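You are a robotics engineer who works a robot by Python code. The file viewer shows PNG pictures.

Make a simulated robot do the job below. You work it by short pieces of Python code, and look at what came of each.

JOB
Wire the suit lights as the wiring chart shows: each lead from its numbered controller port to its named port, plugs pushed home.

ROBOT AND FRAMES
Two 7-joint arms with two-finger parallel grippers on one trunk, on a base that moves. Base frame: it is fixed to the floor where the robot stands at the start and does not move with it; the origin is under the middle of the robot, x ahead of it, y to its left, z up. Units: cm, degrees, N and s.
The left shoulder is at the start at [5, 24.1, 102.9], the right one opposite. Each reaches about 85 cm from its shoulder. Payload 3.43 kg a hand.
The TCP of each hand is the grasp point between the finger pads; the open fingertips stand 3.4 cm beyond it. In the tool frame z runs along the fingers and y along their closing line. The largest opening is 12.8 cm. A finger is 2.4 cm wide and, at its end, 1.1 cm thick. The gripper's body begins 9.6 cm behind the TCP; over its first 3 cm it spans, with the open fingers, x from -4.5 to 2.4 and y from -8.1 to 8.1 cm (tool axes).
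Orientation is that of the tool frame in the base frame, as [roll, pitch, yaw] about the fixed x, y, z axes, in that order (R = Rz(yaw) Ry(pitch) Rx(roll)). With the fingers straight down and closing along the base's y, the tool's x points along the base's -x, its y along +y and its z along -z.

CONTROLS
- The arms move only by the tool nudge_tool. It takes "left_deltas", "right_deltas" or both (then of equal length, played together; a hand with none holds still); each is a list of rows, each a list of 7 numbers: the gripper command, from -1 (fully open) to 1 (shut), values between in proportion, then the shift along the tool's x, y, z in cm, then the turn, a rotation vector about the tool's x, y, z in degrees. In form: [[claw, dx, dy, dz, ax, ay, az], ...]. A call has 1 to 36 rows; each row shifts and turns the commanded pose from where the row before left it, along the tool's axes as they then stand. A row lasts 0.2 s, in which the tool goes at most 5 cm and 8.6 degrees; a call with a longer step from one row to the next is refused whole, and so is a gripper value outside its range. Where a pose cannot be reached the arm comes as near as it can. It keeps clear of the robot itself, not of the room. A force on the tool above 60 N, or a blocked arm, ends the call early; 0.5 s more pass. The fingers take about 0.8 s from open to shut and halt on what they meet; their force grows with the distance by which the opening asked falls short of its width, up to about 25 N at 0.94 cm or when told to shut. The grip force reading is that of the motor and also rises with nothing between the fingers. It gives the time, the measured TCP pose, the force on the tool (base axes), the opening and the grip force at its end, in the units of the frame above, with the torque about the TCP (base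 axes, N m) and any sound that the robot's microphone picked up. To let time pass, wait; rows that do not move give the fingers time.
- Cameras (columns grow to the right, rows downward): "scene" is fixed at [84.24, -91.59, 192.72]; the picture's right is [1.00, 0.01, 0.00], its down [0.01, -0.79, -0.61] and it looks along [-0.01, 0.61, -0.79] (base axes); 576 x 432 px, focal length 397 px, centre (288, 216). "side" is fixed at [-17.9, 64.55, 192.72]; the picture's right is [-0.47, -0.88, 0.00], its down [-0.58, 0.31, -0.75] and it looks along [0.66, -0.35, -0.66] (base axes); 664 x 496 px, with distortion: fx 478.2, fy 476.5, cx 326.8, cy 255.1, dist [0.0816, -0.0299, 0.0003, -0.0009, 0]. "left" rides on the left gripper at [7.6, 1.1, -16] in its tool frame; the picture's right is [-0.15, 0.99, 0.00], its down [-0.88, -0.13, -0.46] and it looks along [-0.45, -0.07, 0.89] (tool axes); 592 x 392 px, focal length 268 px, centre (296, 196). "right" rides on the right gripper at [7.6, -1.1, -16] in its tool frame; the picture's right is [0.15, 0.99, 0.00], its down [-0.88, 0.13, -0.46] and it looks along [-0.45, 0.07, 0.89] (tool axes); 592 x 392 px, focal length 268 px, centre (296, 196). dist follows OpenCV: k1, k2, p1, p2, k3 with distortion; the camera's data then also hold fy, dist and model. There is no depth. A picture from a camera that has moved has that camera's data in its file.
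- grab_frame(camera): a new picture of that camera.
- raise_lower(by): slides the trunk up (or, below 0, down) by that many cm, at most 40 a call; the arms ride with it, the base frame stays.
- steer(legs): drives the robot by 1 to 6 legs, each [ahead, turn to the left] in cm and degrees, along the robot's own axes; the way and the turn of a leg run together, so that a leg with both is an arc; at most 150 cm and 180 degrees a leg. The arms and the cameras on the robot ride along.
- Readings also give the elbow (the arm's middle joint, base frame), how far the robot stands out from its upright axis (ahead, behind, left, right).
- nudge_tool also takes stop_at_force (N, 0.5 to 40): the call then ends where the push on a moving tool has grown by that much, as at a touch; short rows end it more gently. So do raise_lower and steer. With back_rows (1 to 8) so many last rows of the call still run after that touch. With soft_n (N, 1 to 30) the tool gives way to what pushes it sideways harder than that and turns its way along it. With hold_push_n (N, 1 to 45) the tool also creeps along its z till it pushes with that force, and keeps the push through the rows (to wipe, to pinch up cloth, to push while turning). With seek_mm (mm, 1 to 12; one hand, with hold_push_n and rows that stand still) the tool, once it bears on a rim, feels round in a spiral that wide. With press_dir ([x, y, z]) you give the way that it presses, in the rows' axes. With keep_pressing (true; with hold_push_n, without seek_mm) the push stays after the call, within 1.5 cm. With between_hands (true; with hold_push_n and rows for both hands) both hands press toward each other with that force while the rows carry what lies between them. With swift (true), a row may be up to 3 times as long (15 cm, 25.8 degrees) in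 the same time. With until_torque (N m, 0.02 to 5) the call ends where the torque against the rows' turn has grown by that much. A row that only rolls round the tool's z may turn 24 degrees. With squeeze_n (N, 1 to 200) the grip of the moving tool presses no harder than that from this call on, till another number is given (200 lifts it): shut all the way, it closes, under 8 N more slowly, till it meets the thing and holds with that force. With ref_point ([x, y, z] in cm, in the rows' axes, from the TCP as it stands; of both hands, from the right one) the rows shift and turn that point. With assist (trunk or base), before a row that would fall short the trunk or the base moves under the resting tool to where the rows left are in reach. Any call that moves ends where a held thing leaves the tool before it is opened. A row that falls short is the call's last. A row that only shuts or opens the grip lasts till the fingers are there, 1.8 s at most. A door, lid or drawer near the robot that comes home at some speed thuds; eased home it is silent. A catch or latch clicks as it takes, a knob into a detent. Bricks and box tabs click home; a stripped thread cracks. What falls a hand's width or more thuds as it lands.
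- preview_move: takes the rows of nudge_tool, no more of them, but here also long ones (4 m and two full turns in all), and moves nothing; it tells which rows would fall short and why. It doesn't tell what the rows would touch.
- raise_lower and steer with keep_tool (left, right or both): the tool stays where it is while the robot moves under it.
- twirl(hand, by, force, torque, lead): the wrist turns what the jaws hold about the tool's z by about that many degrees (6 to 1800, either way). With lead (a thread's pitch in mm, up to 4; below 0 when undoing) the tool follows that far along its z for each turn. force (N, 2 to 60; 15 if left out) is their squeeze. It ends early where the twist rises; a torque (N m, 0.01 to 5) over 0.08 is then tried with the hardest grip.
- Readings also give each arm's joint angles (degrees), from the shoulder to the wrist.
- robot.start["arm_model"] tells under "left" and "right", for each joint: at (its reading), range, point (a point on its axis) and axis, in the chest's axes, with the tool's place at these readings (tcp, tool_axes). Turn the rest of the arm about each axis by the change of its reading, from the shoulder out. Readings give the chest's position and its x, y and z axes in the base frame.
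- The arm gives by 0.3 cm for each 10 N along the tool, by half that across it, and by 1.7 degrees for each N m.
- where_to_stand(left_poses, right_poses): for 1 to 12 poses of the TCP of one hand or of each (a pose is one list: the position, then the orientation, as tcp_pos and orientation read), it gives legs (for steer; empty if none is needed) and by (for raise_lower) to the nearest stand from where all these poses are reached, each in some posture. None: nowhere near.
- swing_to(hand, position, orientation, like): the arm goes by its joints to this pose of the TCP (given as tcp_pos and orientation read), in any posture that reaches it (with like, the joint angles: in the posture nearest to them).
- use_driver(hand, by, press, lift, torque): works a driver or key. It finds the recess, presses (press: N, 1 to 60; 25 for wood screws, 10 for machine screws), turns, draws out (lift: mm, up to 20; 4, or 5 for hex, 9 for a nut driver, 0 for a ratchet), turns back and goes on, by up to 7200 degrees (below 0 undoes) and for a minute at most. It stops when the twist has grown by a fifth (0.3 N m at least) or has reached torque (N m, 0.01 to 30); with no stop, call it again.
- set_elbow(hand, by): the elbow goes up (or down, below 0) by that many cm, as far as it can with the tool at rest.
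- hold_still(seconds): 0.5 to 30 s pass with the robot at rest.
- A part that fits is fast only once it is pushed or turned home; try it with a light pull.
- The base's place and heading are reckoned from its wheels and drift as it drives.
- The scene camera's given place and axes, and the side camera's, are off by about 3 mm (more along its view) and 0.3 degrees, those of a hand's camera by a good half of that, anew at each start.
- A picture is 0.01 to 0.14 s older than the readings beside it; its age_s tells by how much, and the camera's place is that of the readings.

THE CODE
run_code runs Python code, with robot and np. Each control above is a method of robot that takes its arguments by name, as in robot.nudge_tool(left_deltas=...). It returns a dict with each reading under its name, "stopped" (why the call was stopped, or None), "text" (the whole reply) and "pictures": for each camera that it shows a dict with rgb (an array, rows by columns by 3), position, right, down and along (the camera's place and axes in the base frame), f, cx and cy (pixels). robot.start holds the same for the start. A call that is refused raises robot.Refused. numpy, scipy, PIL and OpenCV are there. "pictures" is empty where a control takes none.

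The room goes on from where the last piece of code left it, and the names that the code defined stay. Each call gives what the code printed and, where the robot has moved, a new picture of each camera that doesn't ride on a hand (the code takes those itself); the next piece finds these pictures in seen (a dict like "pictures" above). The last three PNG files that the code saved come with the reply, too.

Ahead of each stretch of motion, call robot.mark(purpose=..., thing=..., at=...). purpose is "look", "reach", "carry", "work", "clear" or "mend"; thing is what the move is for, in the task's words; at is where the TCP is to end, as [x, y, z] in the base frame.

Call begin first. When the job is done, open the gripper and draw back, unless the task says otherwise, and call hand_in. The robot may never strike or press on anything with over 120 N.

Request:
begin()

```text
The code runs in /workdir/runs/start0.
time_s: 0.0
left_tcp_pos: [50.32, 6.65, 104.48]
left_orientation: [-179.9, 0.0, -179.9]
left_contact_force: [-0.1, 0.3, 0.5]
left_moment: [0.01, 0.02, -0.03]
left_grip_width: 12.79
left_grasp_force: 0.1
left_joint angles: [112.5, 10.2, -77.0, 60.1, -77.9, 115.2, -124.9]
left_elbow: [33.54, 27.48, 115.0]
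right_tcp_pos: [31.19, -31.13, 107.26]
right_orientation: [179.9, 0.1, 179.9]
right_contact_force: [-0.5, 0.3, 0.1]
right_moment: [0.0, 0.02, 0.01]
right_grip_width: 12.81
right_grasp_force: 0.0
right_joint angles: [-4.4, 126.4, 39.8, 108.4, -43.4, 104.2, -140.6]
right_elbow: [7.99, -48.2, 122.24]
trunk travel left (down, up): [-20.0, 20.1]
robot x, y, heading: [0.05, 0.47, -0.0]
stands out: [55.1, 28.0, 34.7, 55.8]
chest position: [-0.02, 0.04, 102.94]
chest axes: [[1.0, 0.0, 0.0], [0.0, 1.0, 0.0], [0.0, 0.0, 1.0]]
at 0 s; pictures: scene, side
```

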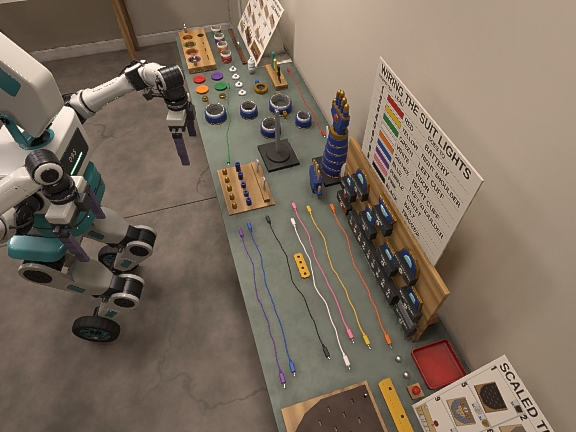

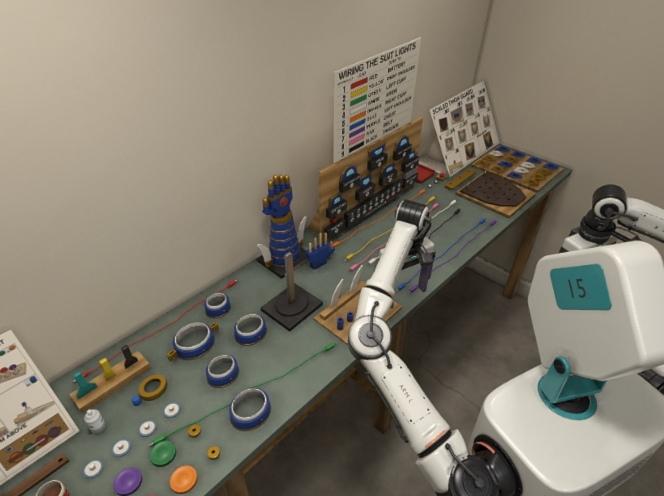

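```python
from PIL import Image
import cv2, os
print(robot.start.keys())
for k,v in robot.start['pictures'].items():
    print(k, {a:b for a,b in v.items() if a!='rgb'})
def save(name, rgb, box=None, s=1):
    im=Image.fromarray(np.asarray(rgb).astype(np.uint8))
    if box: im=im.crop(box)
    if s!=1: im=im.resize((int(im.width*s),int(im.height*s)),Image.LANCZOS)
    im.save(name)
P=robot.start['pictures']
save('a.png',P['scene']['rgb'],(200,40,500,400),3.5)
save('b.png',P['side']['rgb'],(290,20,520,300),4.5)
l=robot.grab_frame(camera='left'); r=robot.grab_frame(camera='right')
print(l.keys())
save('c.png',np.vstack([l['pictures']['left']['rgb'],r['pictures']['right']['rgb']]),None,1.5)
print(robot.start['arm_model'])
```

```text
dict_keys(['stopped', 'text', 'time_s', 'left_tcp_pos', 'left_orientation', 'left_contact_force', 'left_moment', 'left_grip_width', 'left_grasp_force', 'left_joint angles', 'left_elbow', 'right_tcp_pos', 'right_orientation', 'right_contact_force', 'right_moment', 'right_grip_width', 'right_grasp_force', 'right_joint angles', 'right_elbow', 'trunk travel left (down, up)', 'robot x, y, heading', 'stands out', 'chest position', 'chest axes', 'pictures', 'arm_model'])
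scene {'position': array([ 84.24, -91.59, 192.72]), 'right': array([1.    , 0.0091, 0.    ]), 'down': array([ 0.0072, -0.7898, -0.6133]), 'along': array([-0.0056,  0.6133, -0.7898]), 'f': 397.1, 'cx': 288.0, 'cy': 216.0, 'age_s': 0.103}
right {'position': array([ 23.47, -32.44, 123.22]), 'right': array([-1.453e-01,  9.894e-01,  6.000e-04]), 'down': array([0.8802, 0.1291, 0.4567]), 'along': array([ 0.4518,  0.0669, -0.8897]), 'f': 267.8, 'cx': 296.0, 'cy': 196.0, 'age_s': 0.032}
left {'position': array([ 42.85,   7.78, 120.53]), 'right': array([ 1.481e-01,  9.890e-01, -3.000e-04]), 'down': array([ 0.8803, -0.1317,  0.4558]), 'along': array([ 0.4508, -0.0677, -0.89  ]), 'f': 267.8, 'cx': 296.0, 'cy': 196.0, 'age_s': 0.039}
side {'position': array([-17.9 ,  64.55, 192.72]), 'right': array([-0.4683, -0.8836,  0.    ]), 'down': array([-0.5818,  0.3084, -0.7526]), 'along': array([ 0.6649, -0.3524, -0.6585]), 'f': 478.2, 'cx': 326.8, 'cy': 255.1, 'fy': 476.5, 'dist': array([ 0.0816, -0.0299,  0.0003, -0.0009,  0.    ]), 'model': 'radial', 'age_s': 0.068}
dict_keys(['stopped', 'text', 'taken', 'pictures'])
{'left': {'at': [112.45, 10.23, -76.99, 60.07, -77.93, 115.16, -124.86], 'range': [[-66.0, 170.0], [-23.0, 147.0], [-147.0, 147.0], [2.0, 144.0], [-164.0, 164.0], [-115.0, 115.0], [-172.0, 172.0]], 'point': [[5.0, 17.67, 0.0], [5.0, 24.11, 0.0], [13.46, 25.77, 3.5], [33.34, 27.7, 12.2], [39.82, 21.84, 16.66], [50.38, 6.7, 25.33], [50.38, 6.7, 19.83]], 'axis': [[0.0, -1.0, 0.0], [-0.3819, 0.0, 0.9242], [-0.9095, -0.1776, -0.3758], [0.4091, -0.2216, -0.8852], [-0.5178, 0.7424, -0.4251], [0.8203, 0.572, -0.0003], [0.0003, 0.0001, 1.0]], 'slides': [False, False, False, False, False, False, False], 'tcp': [50.37, 6.69, 1.73], 'tool_axes': [[-1.0, -0.0005, 0.0003], [-0.0005, 1.0, -0.0001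], [-0.0003, -0.0001, -1.0]]}, 'right': {'at': [-4.4, 126.38, 39.81, 108.36, -43.4, 104.17, -140.6], 'range': [[-66.0, 170.0], [-23.0, 147.0], [-147.0, 147.0], [2.0, 144.0], [-164.0, 164.0], [-115.0, 115.0], [-172.0, 172.0]], 'point': [[5.0, -17.68, 0.0], [5.0, -24.12, 0.0], [5.42, -31.6, 5.5], [8.02, -48.31, 19.24], [15.81, -43.71, 23.01], [31.12, -31.18, 28.02], [31.12, -31.18, 22.52]], 'axis': [[0.0, -1.0, 0.0], [-0.9971, 0.0, 0.0767], [0.0455, -0.8051, 0.5914], [-0.591, 0.4556, 0.6657], [0.75, 0.6141, 0.2456], [-0.6334, 0.7738, -0.0004], [0.0009, 0.0002, -1.0]], 'slides': [False, False, False, False, False, False, False], 'tcp': [31.14, -31.17, 4.42], 'tool_axes': [[-1.0, 0.0018, -0.0009], [0.0018, 1.0, 0.0002], [0.0009, 0.0002, -1.0]]}}
at 0 s; pictures: a.png, b.png, c.png
```

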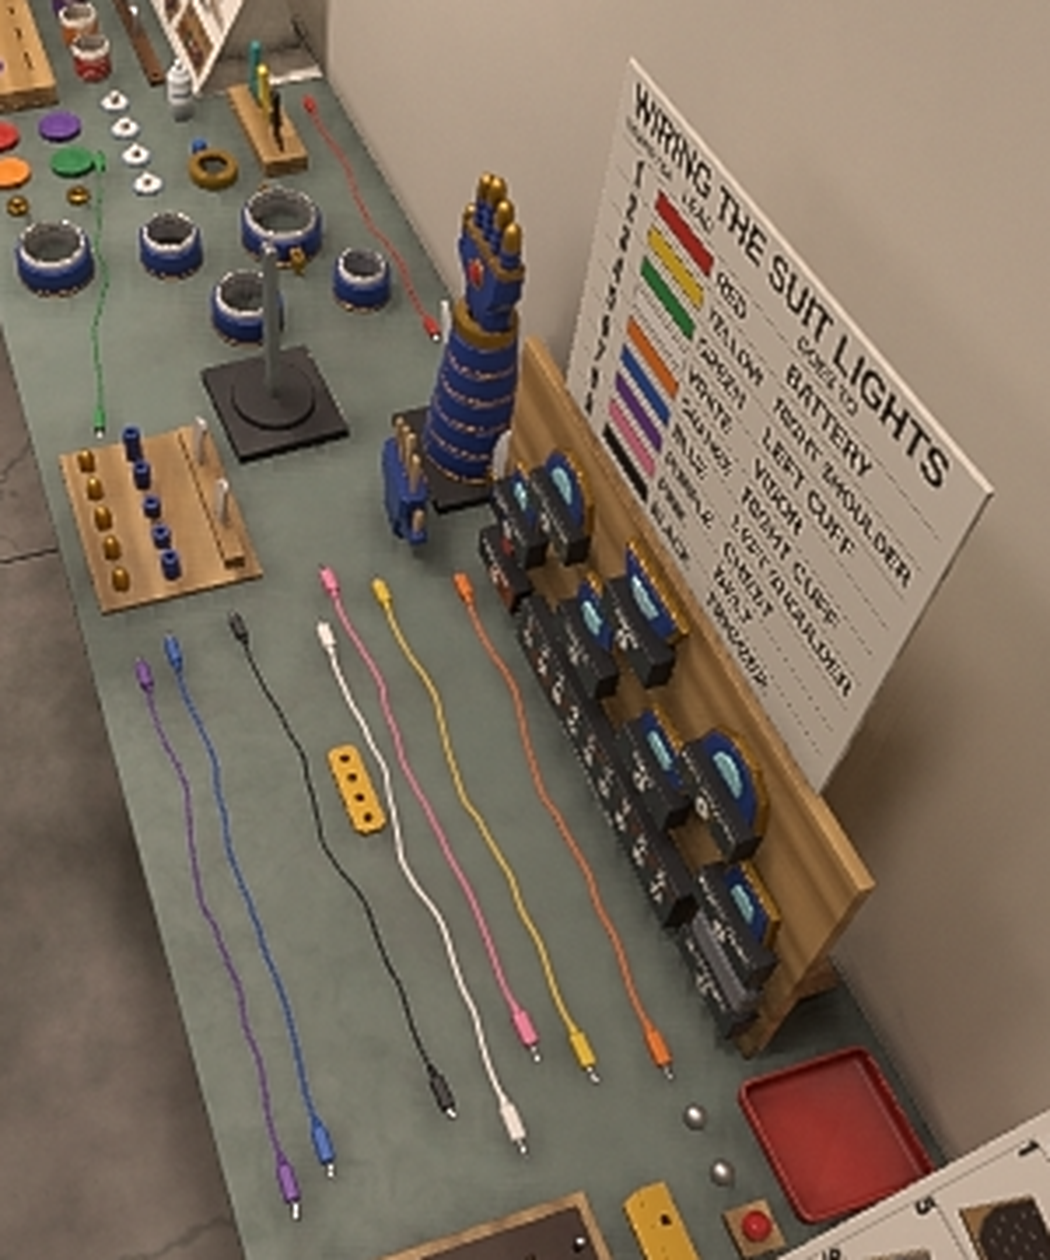

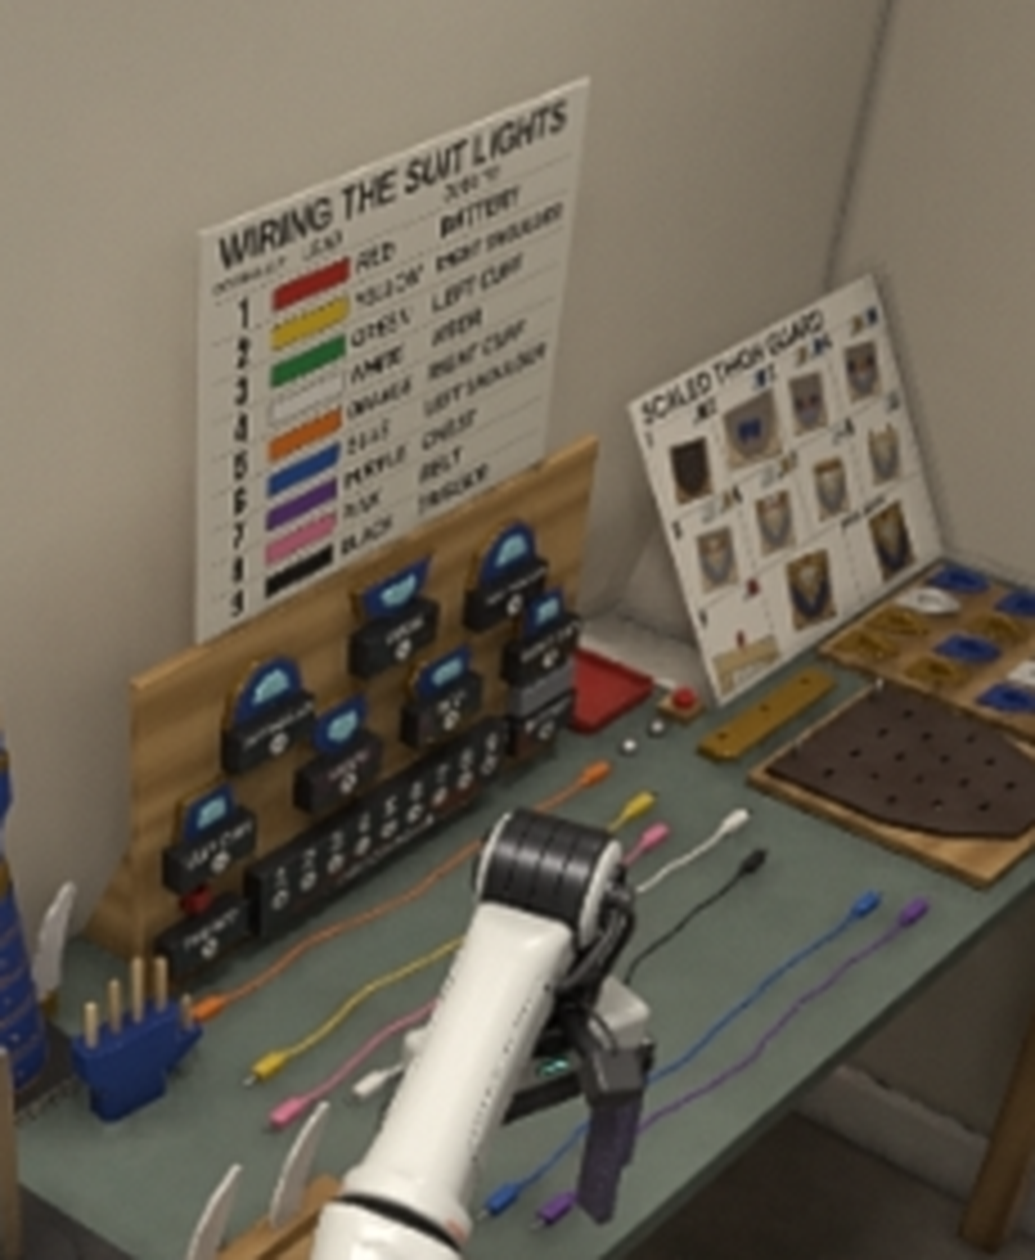

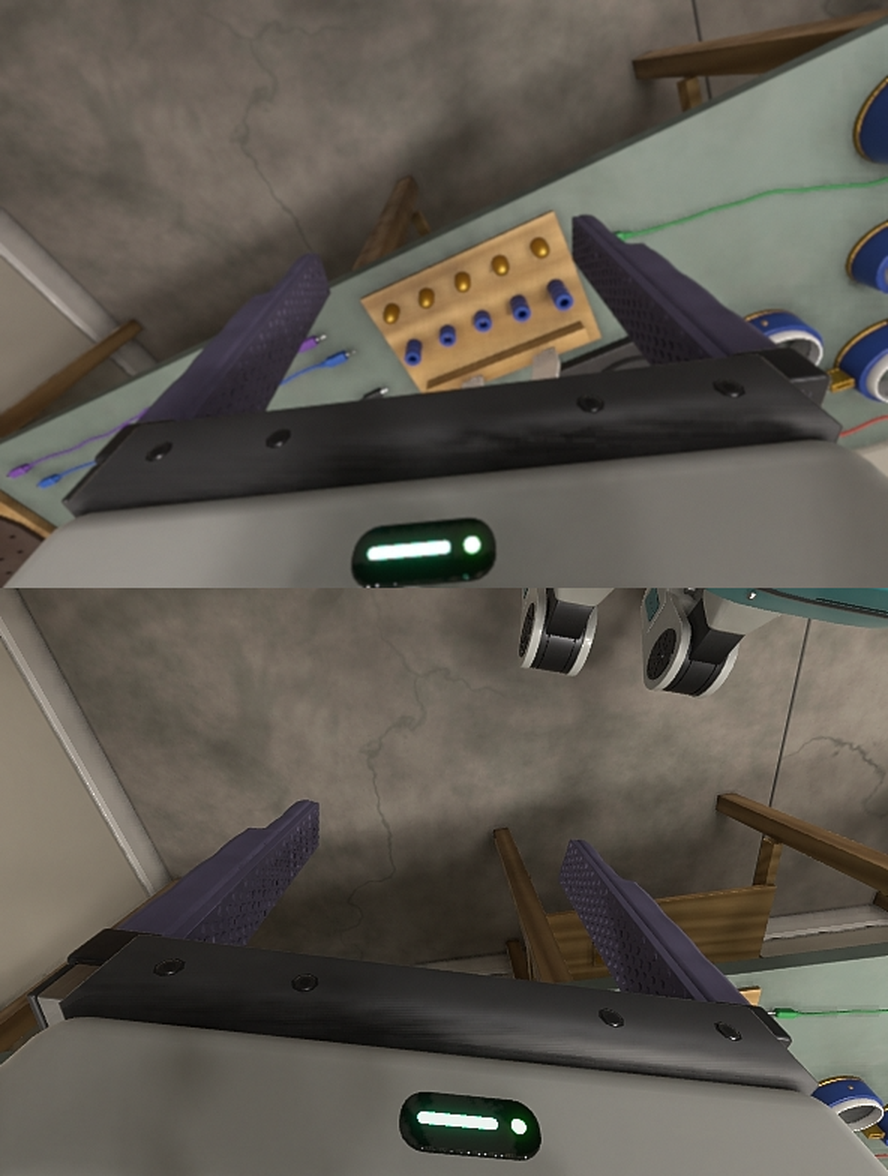

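```python
from scipy.spatial.transform import Rotation as Rot
def grab(cam,n=1):
    acc=None
    for i in range(n):
        p=robot.grab_frame(camera=cam)['pictures'][cam]
        acc=p['rgb'].astype(float) if acc is None else acc+p['rgb']
    p=dict(p); p['rgb']=np.clip(acc/n+0.5,0,255).astype(np.uint8)
    return p
def camR(p): return np.array([p['right'],p['down'],p['along']],float)
def ray(p,u,v):
    fx=p['f']; fy=p.get('fy',fx)
    if 'dist' in p:
        K=np.array([[fx,0,p['cx']],[0,fy,p['cy']],[0,0,1]])
        x,y=cv2.undistortPoints(np.array([[[u,v]]],float),K,np.array(p['dist'],float))[0,0]
    else: x,y=(u-p['cx'])/fx,(v-p['cy'])/fy
    d=camR(p).T@np.array([x,y,1.]); return np.array(p['position'],float),d/np.linalg.norm(d)
def proj(p,X):
    X=np.atleast_2d(np.array(X,float)); c=(X-np.array(p['position']))@camR(p).T
    x=c[:,0]/c[:,2]; y=c[:,1]/c[:,2]
    if 'dist' in p:
        k1,k2,p1,p2,k3=p['dist']; r2=x*x+y*y; g=1+k1*r2+k2*r2*r2+k3*r2**3
        x,y=x*g+2*p1*x*y+p2*(r2+2*x*x), y*g+p1*(r2+2*y*y)+2*p2*x*y
    return np.stack([x*p['f']+p['cx'],y*p.get('fy',p['f'])+p['cy']],1)
def onplane(p,u,v,pt,n):
    o,d=ray(p,u,v); n=np.array(n,float); return o+d*((np.array(pt)-o)@n)/(d@n)
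def onz(p,u,v,z): return onplane(p,u,v,[0,0,z],[0,0,1])
def tri(*obs):
    A=np.zeros((3,3));b=np.zeros(3);rs=[]
    for p,u,v in obs:
        o,d=ray(p,u,v); M=np.eye(3)-np.outer(d,d); A+=M;b+=M@o; rs.append((o,M))
    X=np.linalg.solve(A,b); return X,[round(float(np.linalg.norm(M@(X-o))),2) for o,M in rs]
from PIL import ImageDraw
def zoom(name,p,box,s,step=10,pts=None,gamma=1.0):
    rgb=p['rgb'] if isinstance(p,dict) else p
    if gamma!=1: rgb=(255*(rgb/255.)**gamma).astype(np.uint8)
    im=Image.fromarray(rgb).crop(box); im=im.resize((int(im.width*s),int(im.height*s)),Image.BICUBIC)
    d=ImageDraw.Draw(im)
    # pixel index convention: pixel centre at integer
    if step:
        for u in range((box[0]//step+1)*step,box[2],step):
            x=(u-box[0]+0.5)*s; d.line([x,0,x,8],fill=(255,255,0)); d.text((x+2,8),str(u),fill=(255,255,0))
        for v in range((box[1]//step+1)*step,box[3],step):
            y=(v-box[1]+0.5)*s; d.line([0,y,8,y],fill=(255,255,0)); d.text((10,y-5),str(v),fill=(255,255,0))
    if pts is not None:
        for (u,v) in pts:
            x=(u-box[0]+0.5)*s;y=(v-box[1]+0.5)*s
            d.line([x-4,y,x+4,y],fill=(0,255,255));d.line([x,y-4,x,y+4],fill=(0,255,255))
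    if name: im.save(name)
    return im
np.set_printoptions(precision=2,suppress=True,linewidth=150)
S0=grab('scene',8); D0=grab('side',8)
zoom('a.png',S0,(320,130,460,350),6,gamma=0.75)
zoom('b.png',D0,(310,110,450,260),8,gamma=0.75)
zoom('c.png',D0,(40,230,400,496),3.5,20)
print(robot.grab_frame(camera='scene')['text'])
```

```text
taken
at 0 s; pictures: a.png, b.png, c.png
```

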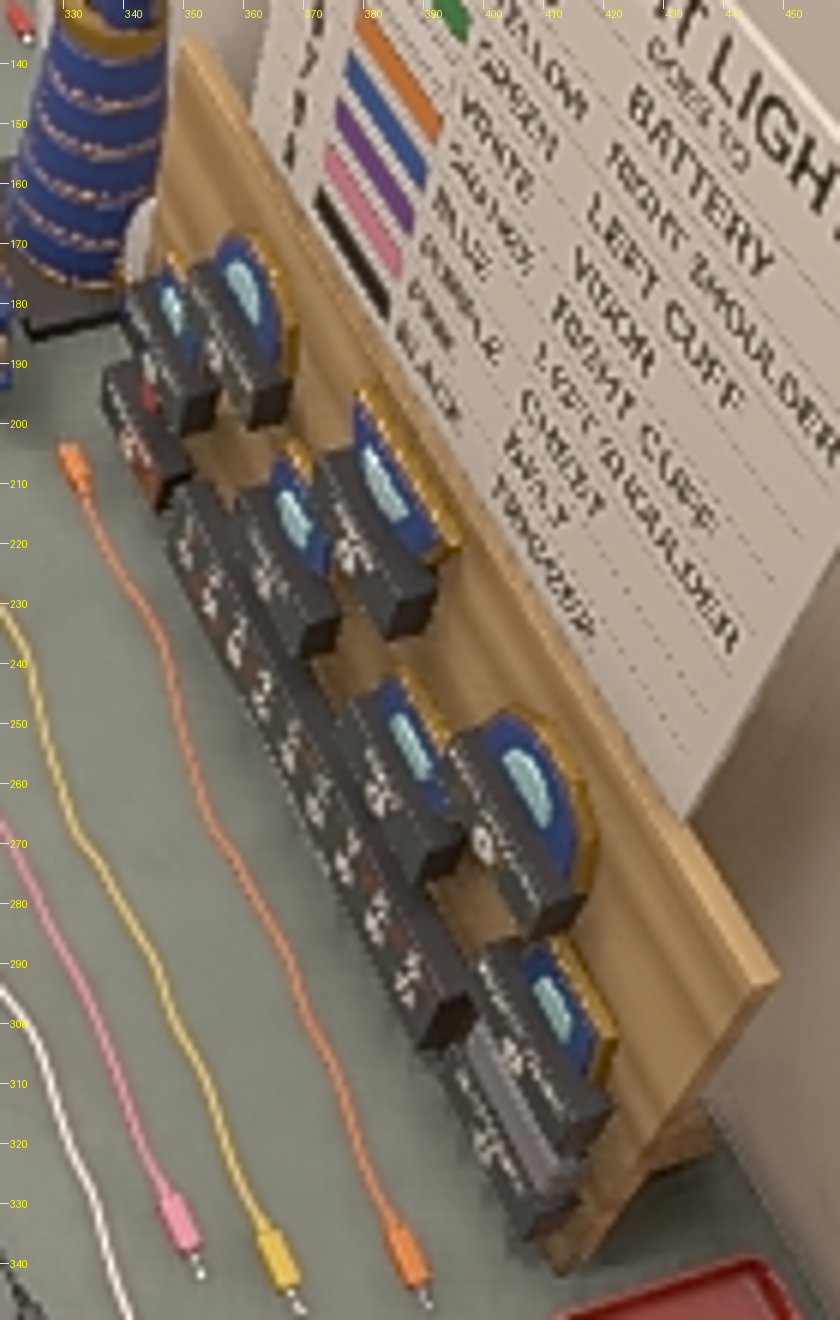

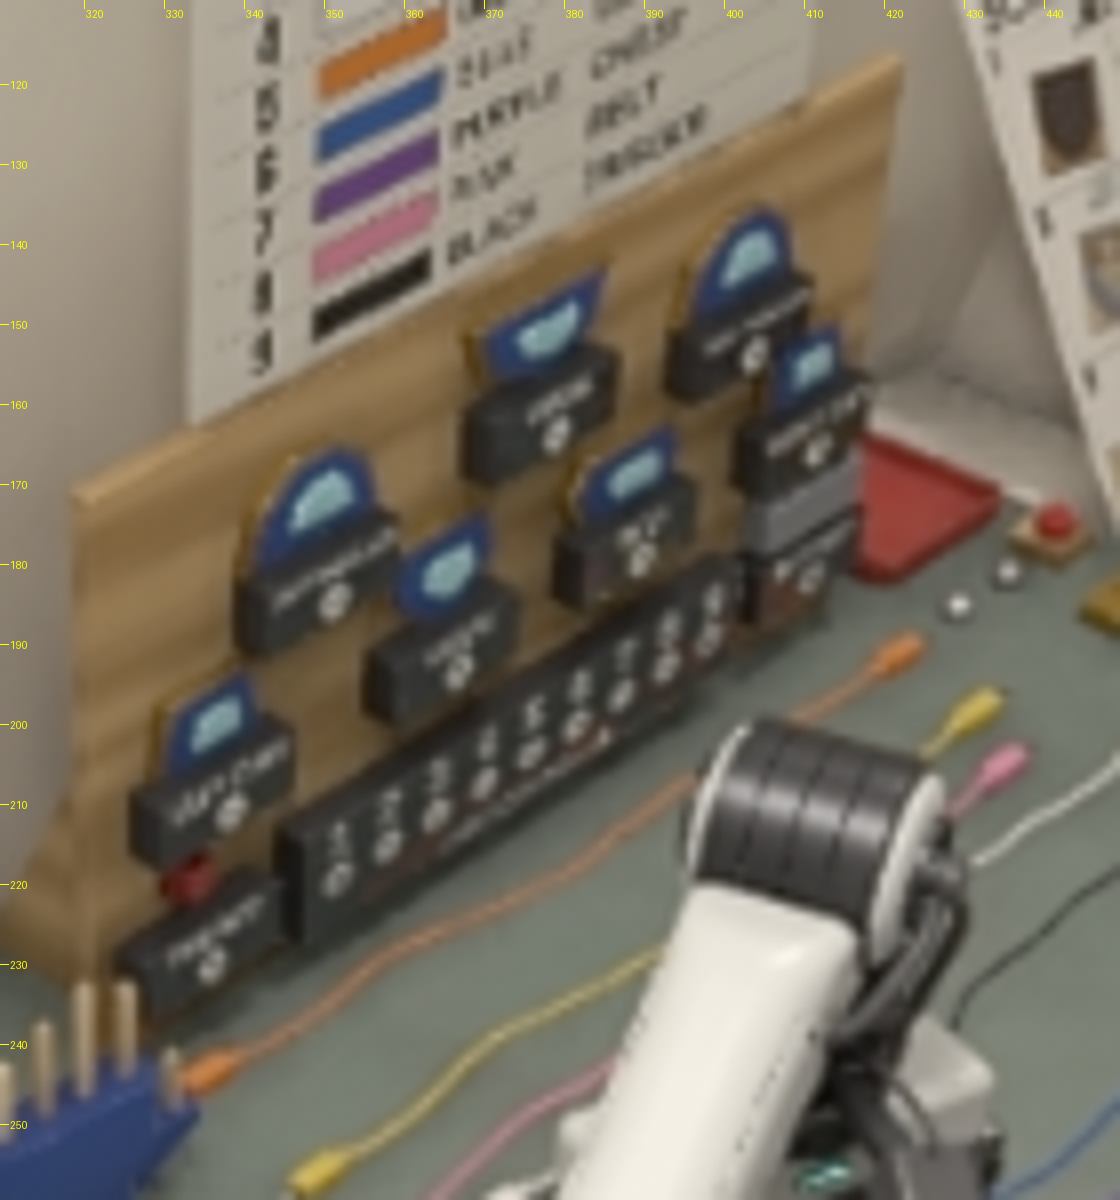

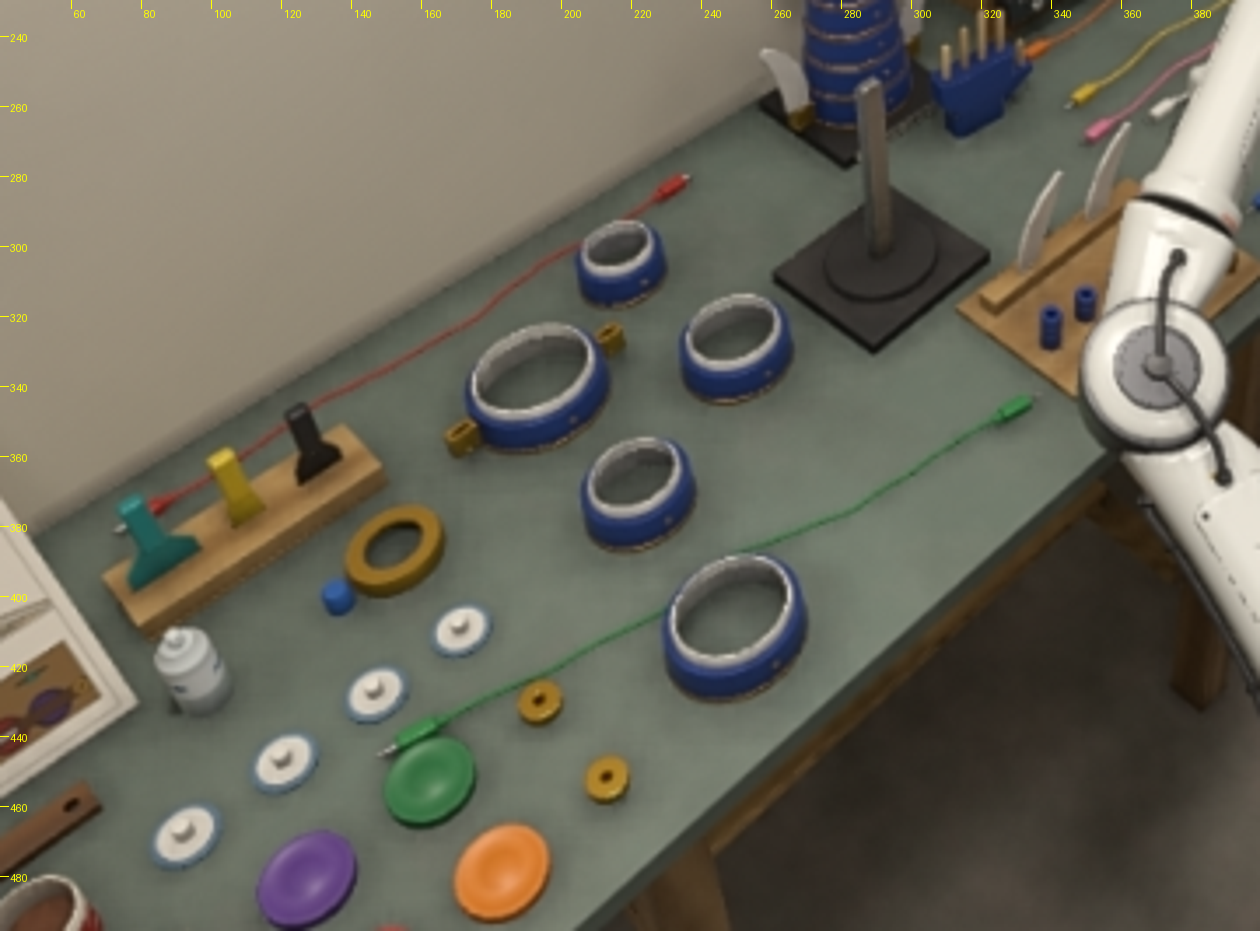

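```python
def zp(box,s,x,y): return (box[0]+x/s-0.5, box[1]+y/s-0.5)
bs=(320,130);bd=(310,110)
pairs={'Lcuff':((148,355),(231,813)),'Lsh':((215,343),(334,601)),'visor':((350,553),(557,434)),'Rsh':((484,845),(754,356)),
'chest':((266,577),(459,672)),'belt':((380,800),(640,558)),'Rcuff':((511,1055),(818,450)),'batt':((487,1147),(810,578)),'trig':((131,440),(212,965)),
'c1':((186,550),(339,878)),'c9':((410,985),(708,640)),'TL':((186,45),(80,500)),'TR':((760,985),(902,65)),'orR':((408,1265),(897,655)),'orL':((73,466),(210,1073)),'yeR':((278,1262),(975,708)),'piR':((180,1220),(1000,765))}
T={}
for k,(a,b) in pairs.items():
    X,e=tri((S0,*zp(bs,6,*a)),(D0,*zp(bd,8,*b))); T[k]=X; print(k,X,e)
zoom('a.png',S0,(220,190,400,400),6)
zoom('b.png',D0,(330,170,520,310),6)
zoom('c.png',S0,(190,40,350,200),7)
```

```text
Lcuff [101.86  -3.18  93.46] [0.44, 0.44]
Lsh [103.96  -9.38 101.38] [0.4, 0.4]
visor [108.82 -23.95 103.02] [0.25, 0.25]
Rsh [113.36 -38.27 100.83] [0.12, 0.12]
chest [106.91 -18.14  93.12] [0.35, 0.35]
belt [111.23 -31.2   92.86] [0.14, 0.14]
Rcuff [115.31 -44.53  92.93] [0.12, 0.12]
batt [115.82 -45.5   84.88] [0.18, 0.18]
trig [101.88  -2.38  85.16] [0.4, 0.4]
c1 [104.4  -10.59  85.47] [0.31, 0.31]
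c9 [113.22 -37.29  85.2 ] [0.27, 0.27]
TL [102.7    3.36 110.51] [0.06, 0.06]
TR [119.71 -49.89 110.36] [0.23, 0.23]
orR [112.51 -49.51  80.63] [0.06, 0.06]
orL [99.06 -0.96 81.19] [0.19, 0.19]
yeR [106.18 -49.61  81.1 ] [0.03, 0.03]
piR [101.62 -47.63  81.09] [0.04, 0.04]
at 0 s; pictures: a.png, b.png, c.png
```

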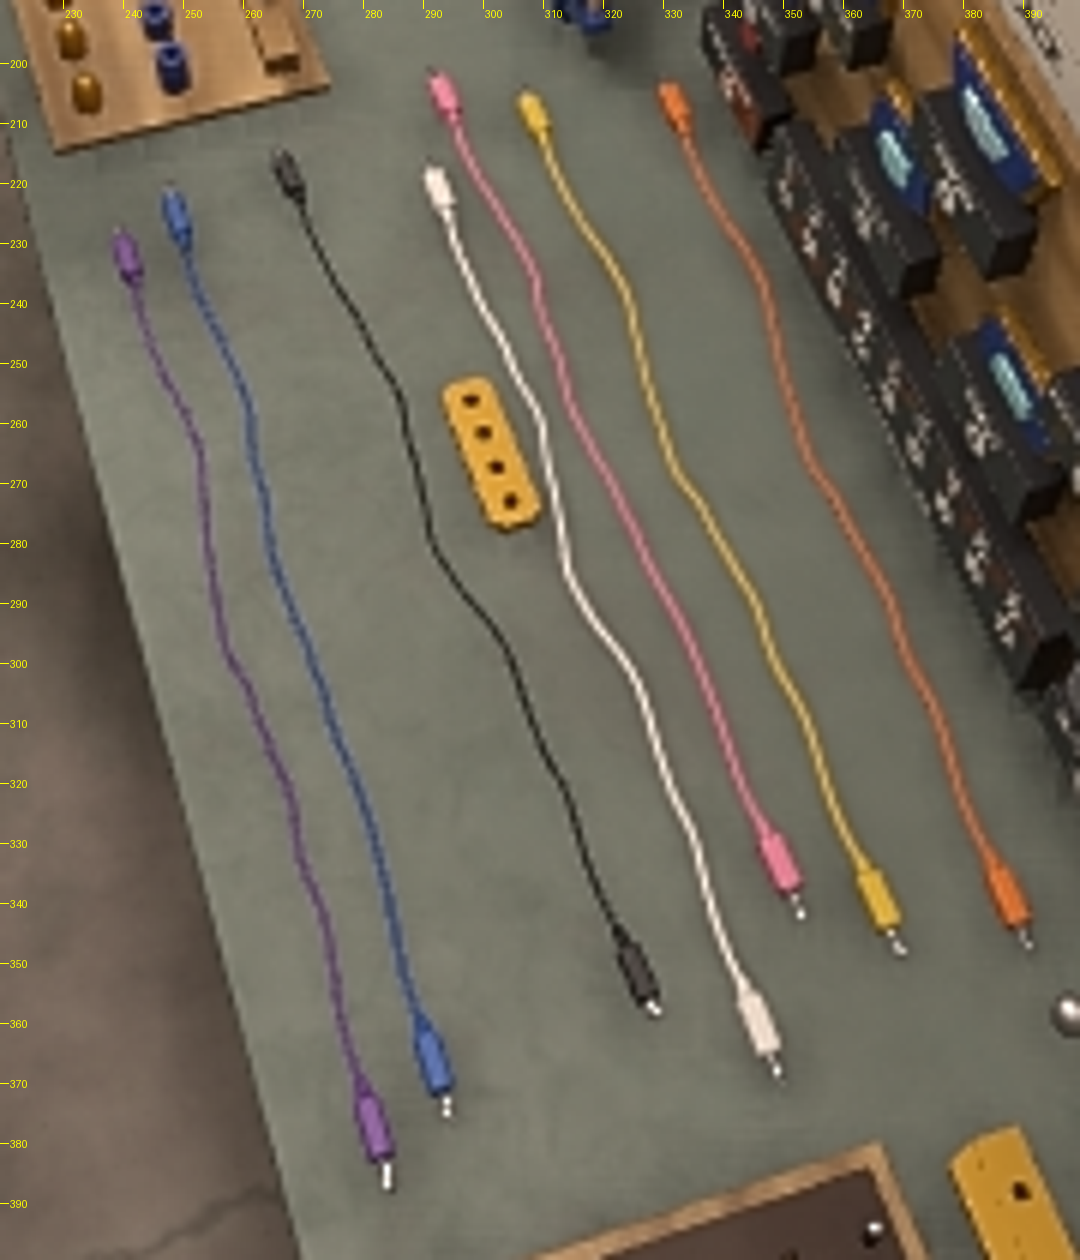

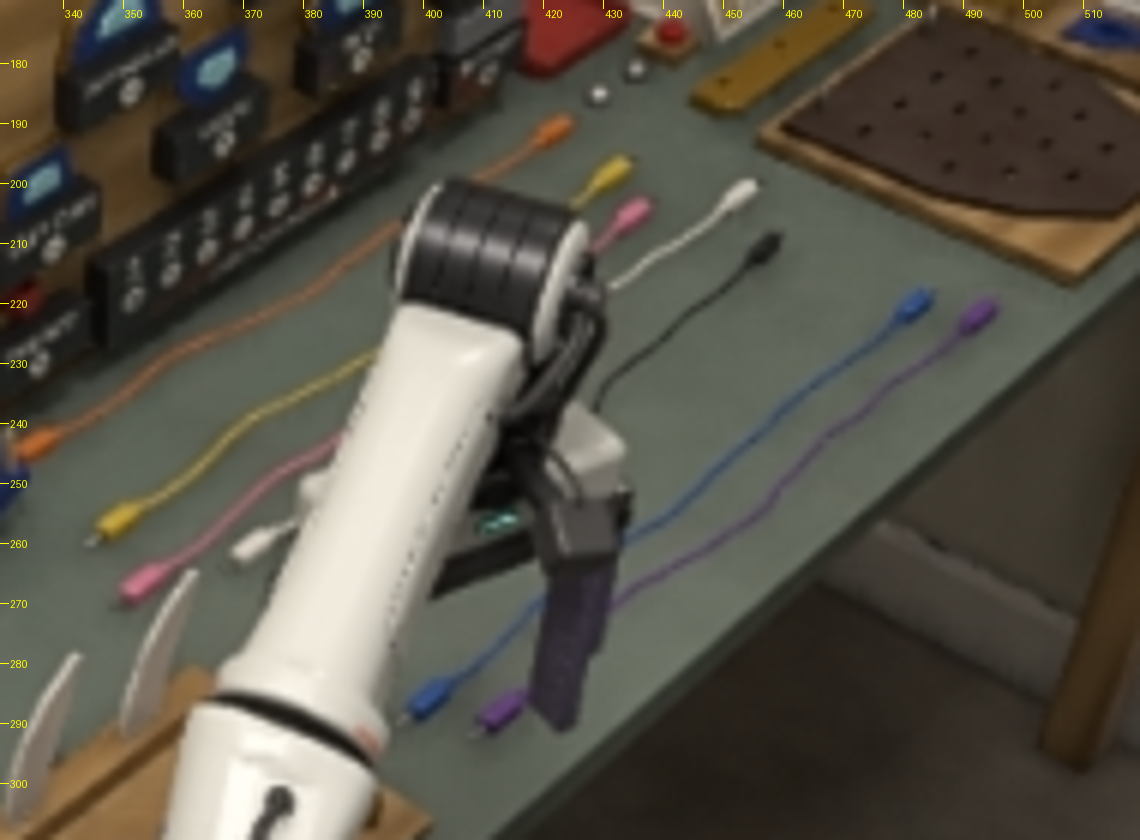

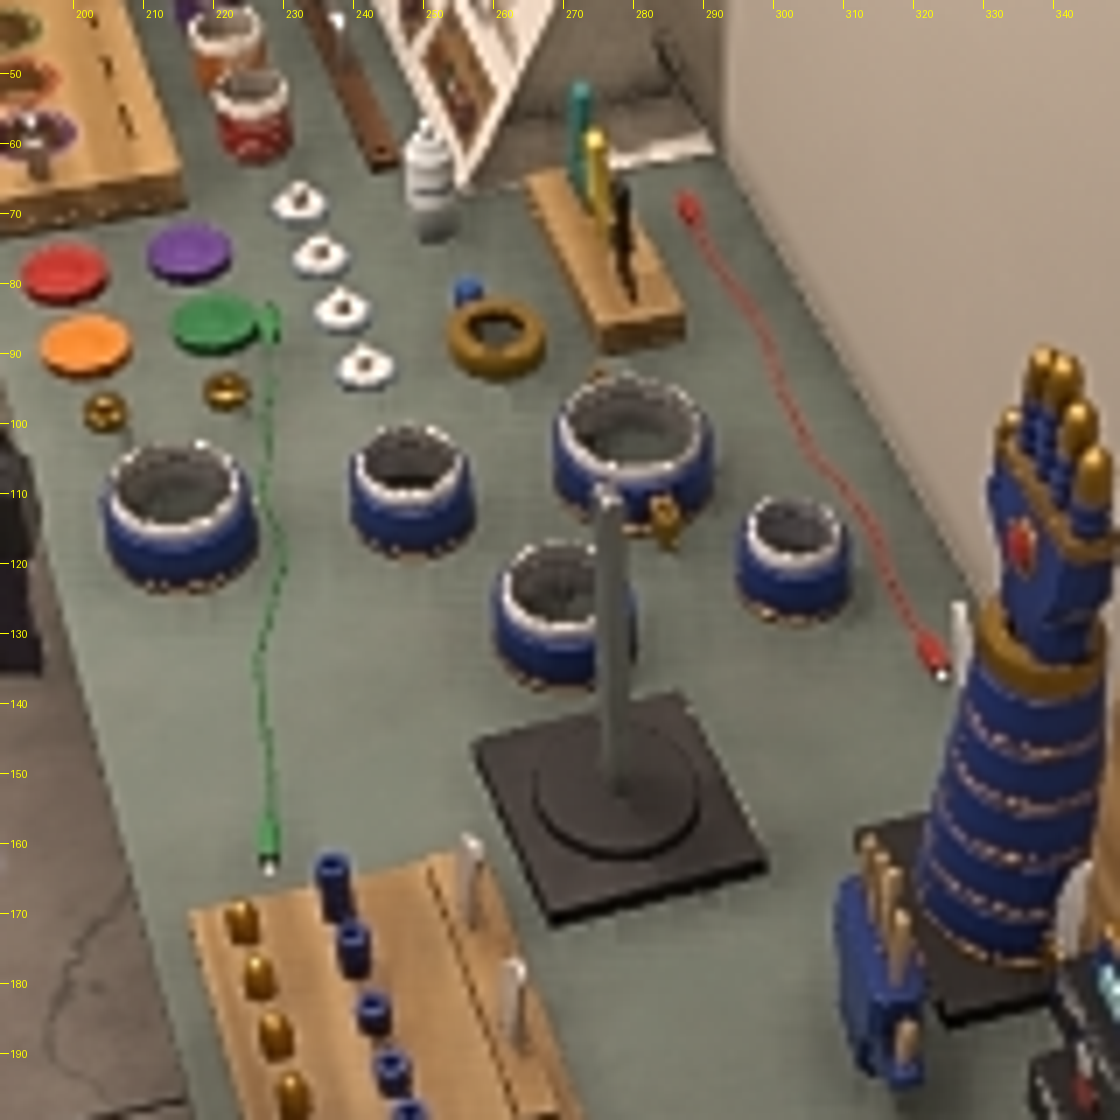

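```python
ks=['Lcuff','Lsh','visor','Rsh','chest','belt','Rcuff','batt','trig','c1','c9']
A=np.array([T[k] for k in ks]); pf=np.polyfit(A[:,1],A[:,0],1); print(np.degrees(np.arctan(-pf[0])))
ang=np.arctan(-pf[0])
def Rz(a): return Rot.from_euler('z',a,degrees=True).as_matrix()
RB=Rz(np.degrees(ang))
for k in T: print(k,RB.T@T[k])
bs=(220,190);bd=(330,170)
pp={'yeL':((533,112),(117,520)),'piL':((445,95),(142,583)),'whL':((438,188),(252,547)),'blL':((176,215),(427,697)),'puL':((127,256),(501,712)),
'orR':((1008,897),(553,131)),'yeR':((878,900),(610,173)),'piR':((779,862),(631,214)),'whR':((758,1023),(738,196)),'bkR':((637,975),(763,248)),'blR':((433,1061),(913,305)),'puR':((374,1126),(977,316))}
PL={}
for k,(a,b) in pp.items():
    X,e=tri((S0,*zp(bs,6,*a)),(D0,*zp(bd,6,*b))); PL[k]=X; print(k,RB.T@X,e)
bs=(190,40);bd=(40,230)
pp={'grR':((268,838),(1014,408)),'grL':((268,322),(417,734)),'reR':((930,652),(671,186)),'reL':((687,208),(158,506)),
'post':((608,492),(870,85)),'handtop':((1055,355),(0,0)),'sbase':((553,920),(988,256)),'ring':((795,525),(618,243)),'ring2':((178,482),(735,608)),'blade1':((470,838),(1058,172)),'blade2':((514,960),(1128,125))}
for k,(a,b) in pp.items():
    if b==(0,0): continue
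    X,e=tri((S0,*zp(bs,7,*a)),(D0,*zp(bd,3.5,*b))); PL[k]=X; print(k,RB.T@X,e)
X,e=tri((S0,340.5,91),(D0,279,177)); print('hand top',RB.T@X,e)
for nm,(u,v) in {'edge':(270,400),'edge2':(222,210),'edge3':(190,85),'back':(326,125),'back2':(293,65),'back3':(441,322),'yel plate':(298,256),'yelplate2':(304.5,273),'bkL':(267.5,218.5),'tray1':(228.5,214.5),'tray2':(274,204),'tray3':(254,161),'leatherboard':(366,380.5),'ball':(398,358.5),'ball2':(406,374.5),'redtray':(411,352),'palm':(317,195)}.items():
    print(nm,RB.T@onz(S0,u,v,80.2))
for u,v in [(413,309),(519,215)]: print(RB.T@onz(D0,u,v,80))
```

```text
18.028650084505493
Lcuff [ 95.87 -34.55  93.46]
Lsh [ 95.96 -41.1  101.38]
visor [ 96.06 -56.45 103.02]
Rsh [ 95.94 -71.48 100.83]
chest [ 96.05 -50.34  93.12]
belt [ 96.11 -64.09  92.86]
Rcuff [ 95.87 -78.03  92.93]
batt [ 96.05 -79.11  84.88]
trig [ 96.14 -33.79  85.16]
c1 [ 96.   -42.38  85.47]
c9 [ 96.12 -70.5   85.2 ]
TL [ 98.7  -28.59 110.51]
TR [ 98.39 -84.49 110.36]
orR [ 91.67 -81.9   80.63]
orL [ 93.9  -31.57  81.19]
yeR [ 85.61 -80.04  81.1 ]
piR [ 81.89 -76.74  81.09]
yeL [ 85.64 -29.6   81.37] [0.2, 0.2]
piL [ 81.04 -26.64  81.22] [0.2, 0.2]
whL [ 78.43 -33.31  81.33] [0.21, 0.21]
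blL [ 63.44 -30.49  81.29] [0.07, 0.07]
puL [ 59.98 -32.45  81.19] [0.15, 0.15]
orR [ 91.63 -81.65  80.87] [0.06, 0.06]
yeR [ 85.65 -79.93  80.99] [0.01, 0.01]
piR [ 81.83 -76.8   81.06] [0.03, 0.03]
whR [ 77.93 -83.59  80.97] [0.02, 0.02]
bkR [ 73.45 -79.77  80.86] [0.04, 0.04]
blR [ 63.07 -80.71  81.07] [0.02, 0.02]
puR [ 59.65 -82.61  80.95] [0.01, 0.01]
grR [63.27  3.82 81.34] [0.22, 0.22]
grL [73.76 52.57 81.48] [0.32, 0.32]
reR [104.84   7.37  81.38] [0.27, 0.27]
reL [104.66  56.26  81.84] [0.53, 0.53]
post [ 82.97   0.48 103.05] [0.33, 0.33]
sbase [77.05 -7.11 81.09] [0.23, 0.23]
ring [99.27 16.89 84.96] [0.37, 0.37]
ring2 [63.91 32.54 84.78] [0.59, 0.59]
blade1 [ 72.08 -10.88  92.38] [0.14, 0.14]
blade2 [ 71.9  -19.77  92.23] [0.24, 0.24]
hand top [100.78 -12.7  115.44] [0.77, 0.77]
edge [ 55.02 -87.02  80.2 ]
edge2 [ 56.02 -20.    80.2 ]
edge3 [57.02 60.68 80.2 ]
back [108.98  13.13  80.2 ]
back2 [109.75  62.22  80.2 ]
back3 [109.41 -81.55  80.2 ]
yel plate [ 76.15 -46.9   80.2 ]
yelplate2 [ 76.11 -53.65  80.2 ]
bkL [ 70.72 -28.71  80.2 ]
tray1 [ 57.83 -22.74  80.2 ]
tray2 [ 74.81 -22.96  80.2 ]
tray3 [73.43  0.98 80.2 ]
leatherboard [ 81.23 -90.12  80.2 ]
ball [ 92.25 -87.4   80.2 ]
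ball2 [ 92.33 -91.97  80.2 ]
redtray [ 96.61 -86.86  80.2 ]
palm [ 91.38 -23.61  80.2 ]
[ 54.88 -25.95  80.  ]
[ 55.11 -95.11  80.  ]
at 0 s; pictures: none, as the robot has not moved
```

```python
L0=grab('left',6); R0=grab('right',6)
zoom('a.png',S0,(0,40,220,360),4,20,gamma=0.8)
zoom('b.png',L0,(0,60,592,392),2.4,20,gamma=0.7)
zoom('c.png',R0,(0,0,592,392),2.4,20,gamma=0.7)
for a,b in [((380.5,57),(334,71.5)),((483.5,180.5),(420.5,37.5))]:
    X,e=tri((S0,*a),(D0,*b)); print('chart',RB.T@X,e)
def toolR(yaw,th,roll=0):
    # plug axis heading yaw (deg, base), pitch th toward the pin, roll about the plug axis
    R0_=np.array([[-1,0,0],[0,1,0],[0,0,-1.]])
    return Rz(yaw)@Rot.from_euler('x',roll,degrees=True).as_matrix()@Rot.from_euler('y',-th,degrees=True).as_matrix()@R0_
def eul(R): return Rot.from_matrix(R).as_euler('xyz',degrees=True)
def pose(p,R): return [float(x) for x in p]+[float(x) for x in eul(R)]
A0=np.degrees(ang)
print(toolR(0,40))
R=toolR(A0-90,30,15); print(R[:,2], RB.T@R[:,2])
print(robot.where_to_stand(left_poses=[pose(RB@[104.8,7.4,81]-2.8*R[:,2],R)])['text'])
R=toolR(A0,40)
print(robot.where_to_stand(left_poses=[pose(RB@[94,v,85]-2.8*R[:,2],R) for v in (-34,-56)],right_poses=[pose(RB@[94,v,85]-2.8*R[:,2],R) for v in (-79,-56)])['text'])
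```

```text
chart [ 99.33 -35.58 140.81] [0.21, 0.21]
chart [ 99.26 -77.62 140.67] [0.24, 0.24]
[[-0.77  0.    0.64]
 [ 0.    1.    0.  ]
 [-0.64  0.   -0.77]]
[ 0.37 -0.41 -0.84] [ 0.22 -0.5  -0.84]
legs: [[0.0, 26.6], [33.54, 0.0], [0.0, -41.6]]
by: 0.0
legs: [[0.0, -35.5], [64.52, 0.0], [0.0, 50.5]]
by: 0.0
at 0 s; pictures: scene, side, a.png, b.png, c.png
```

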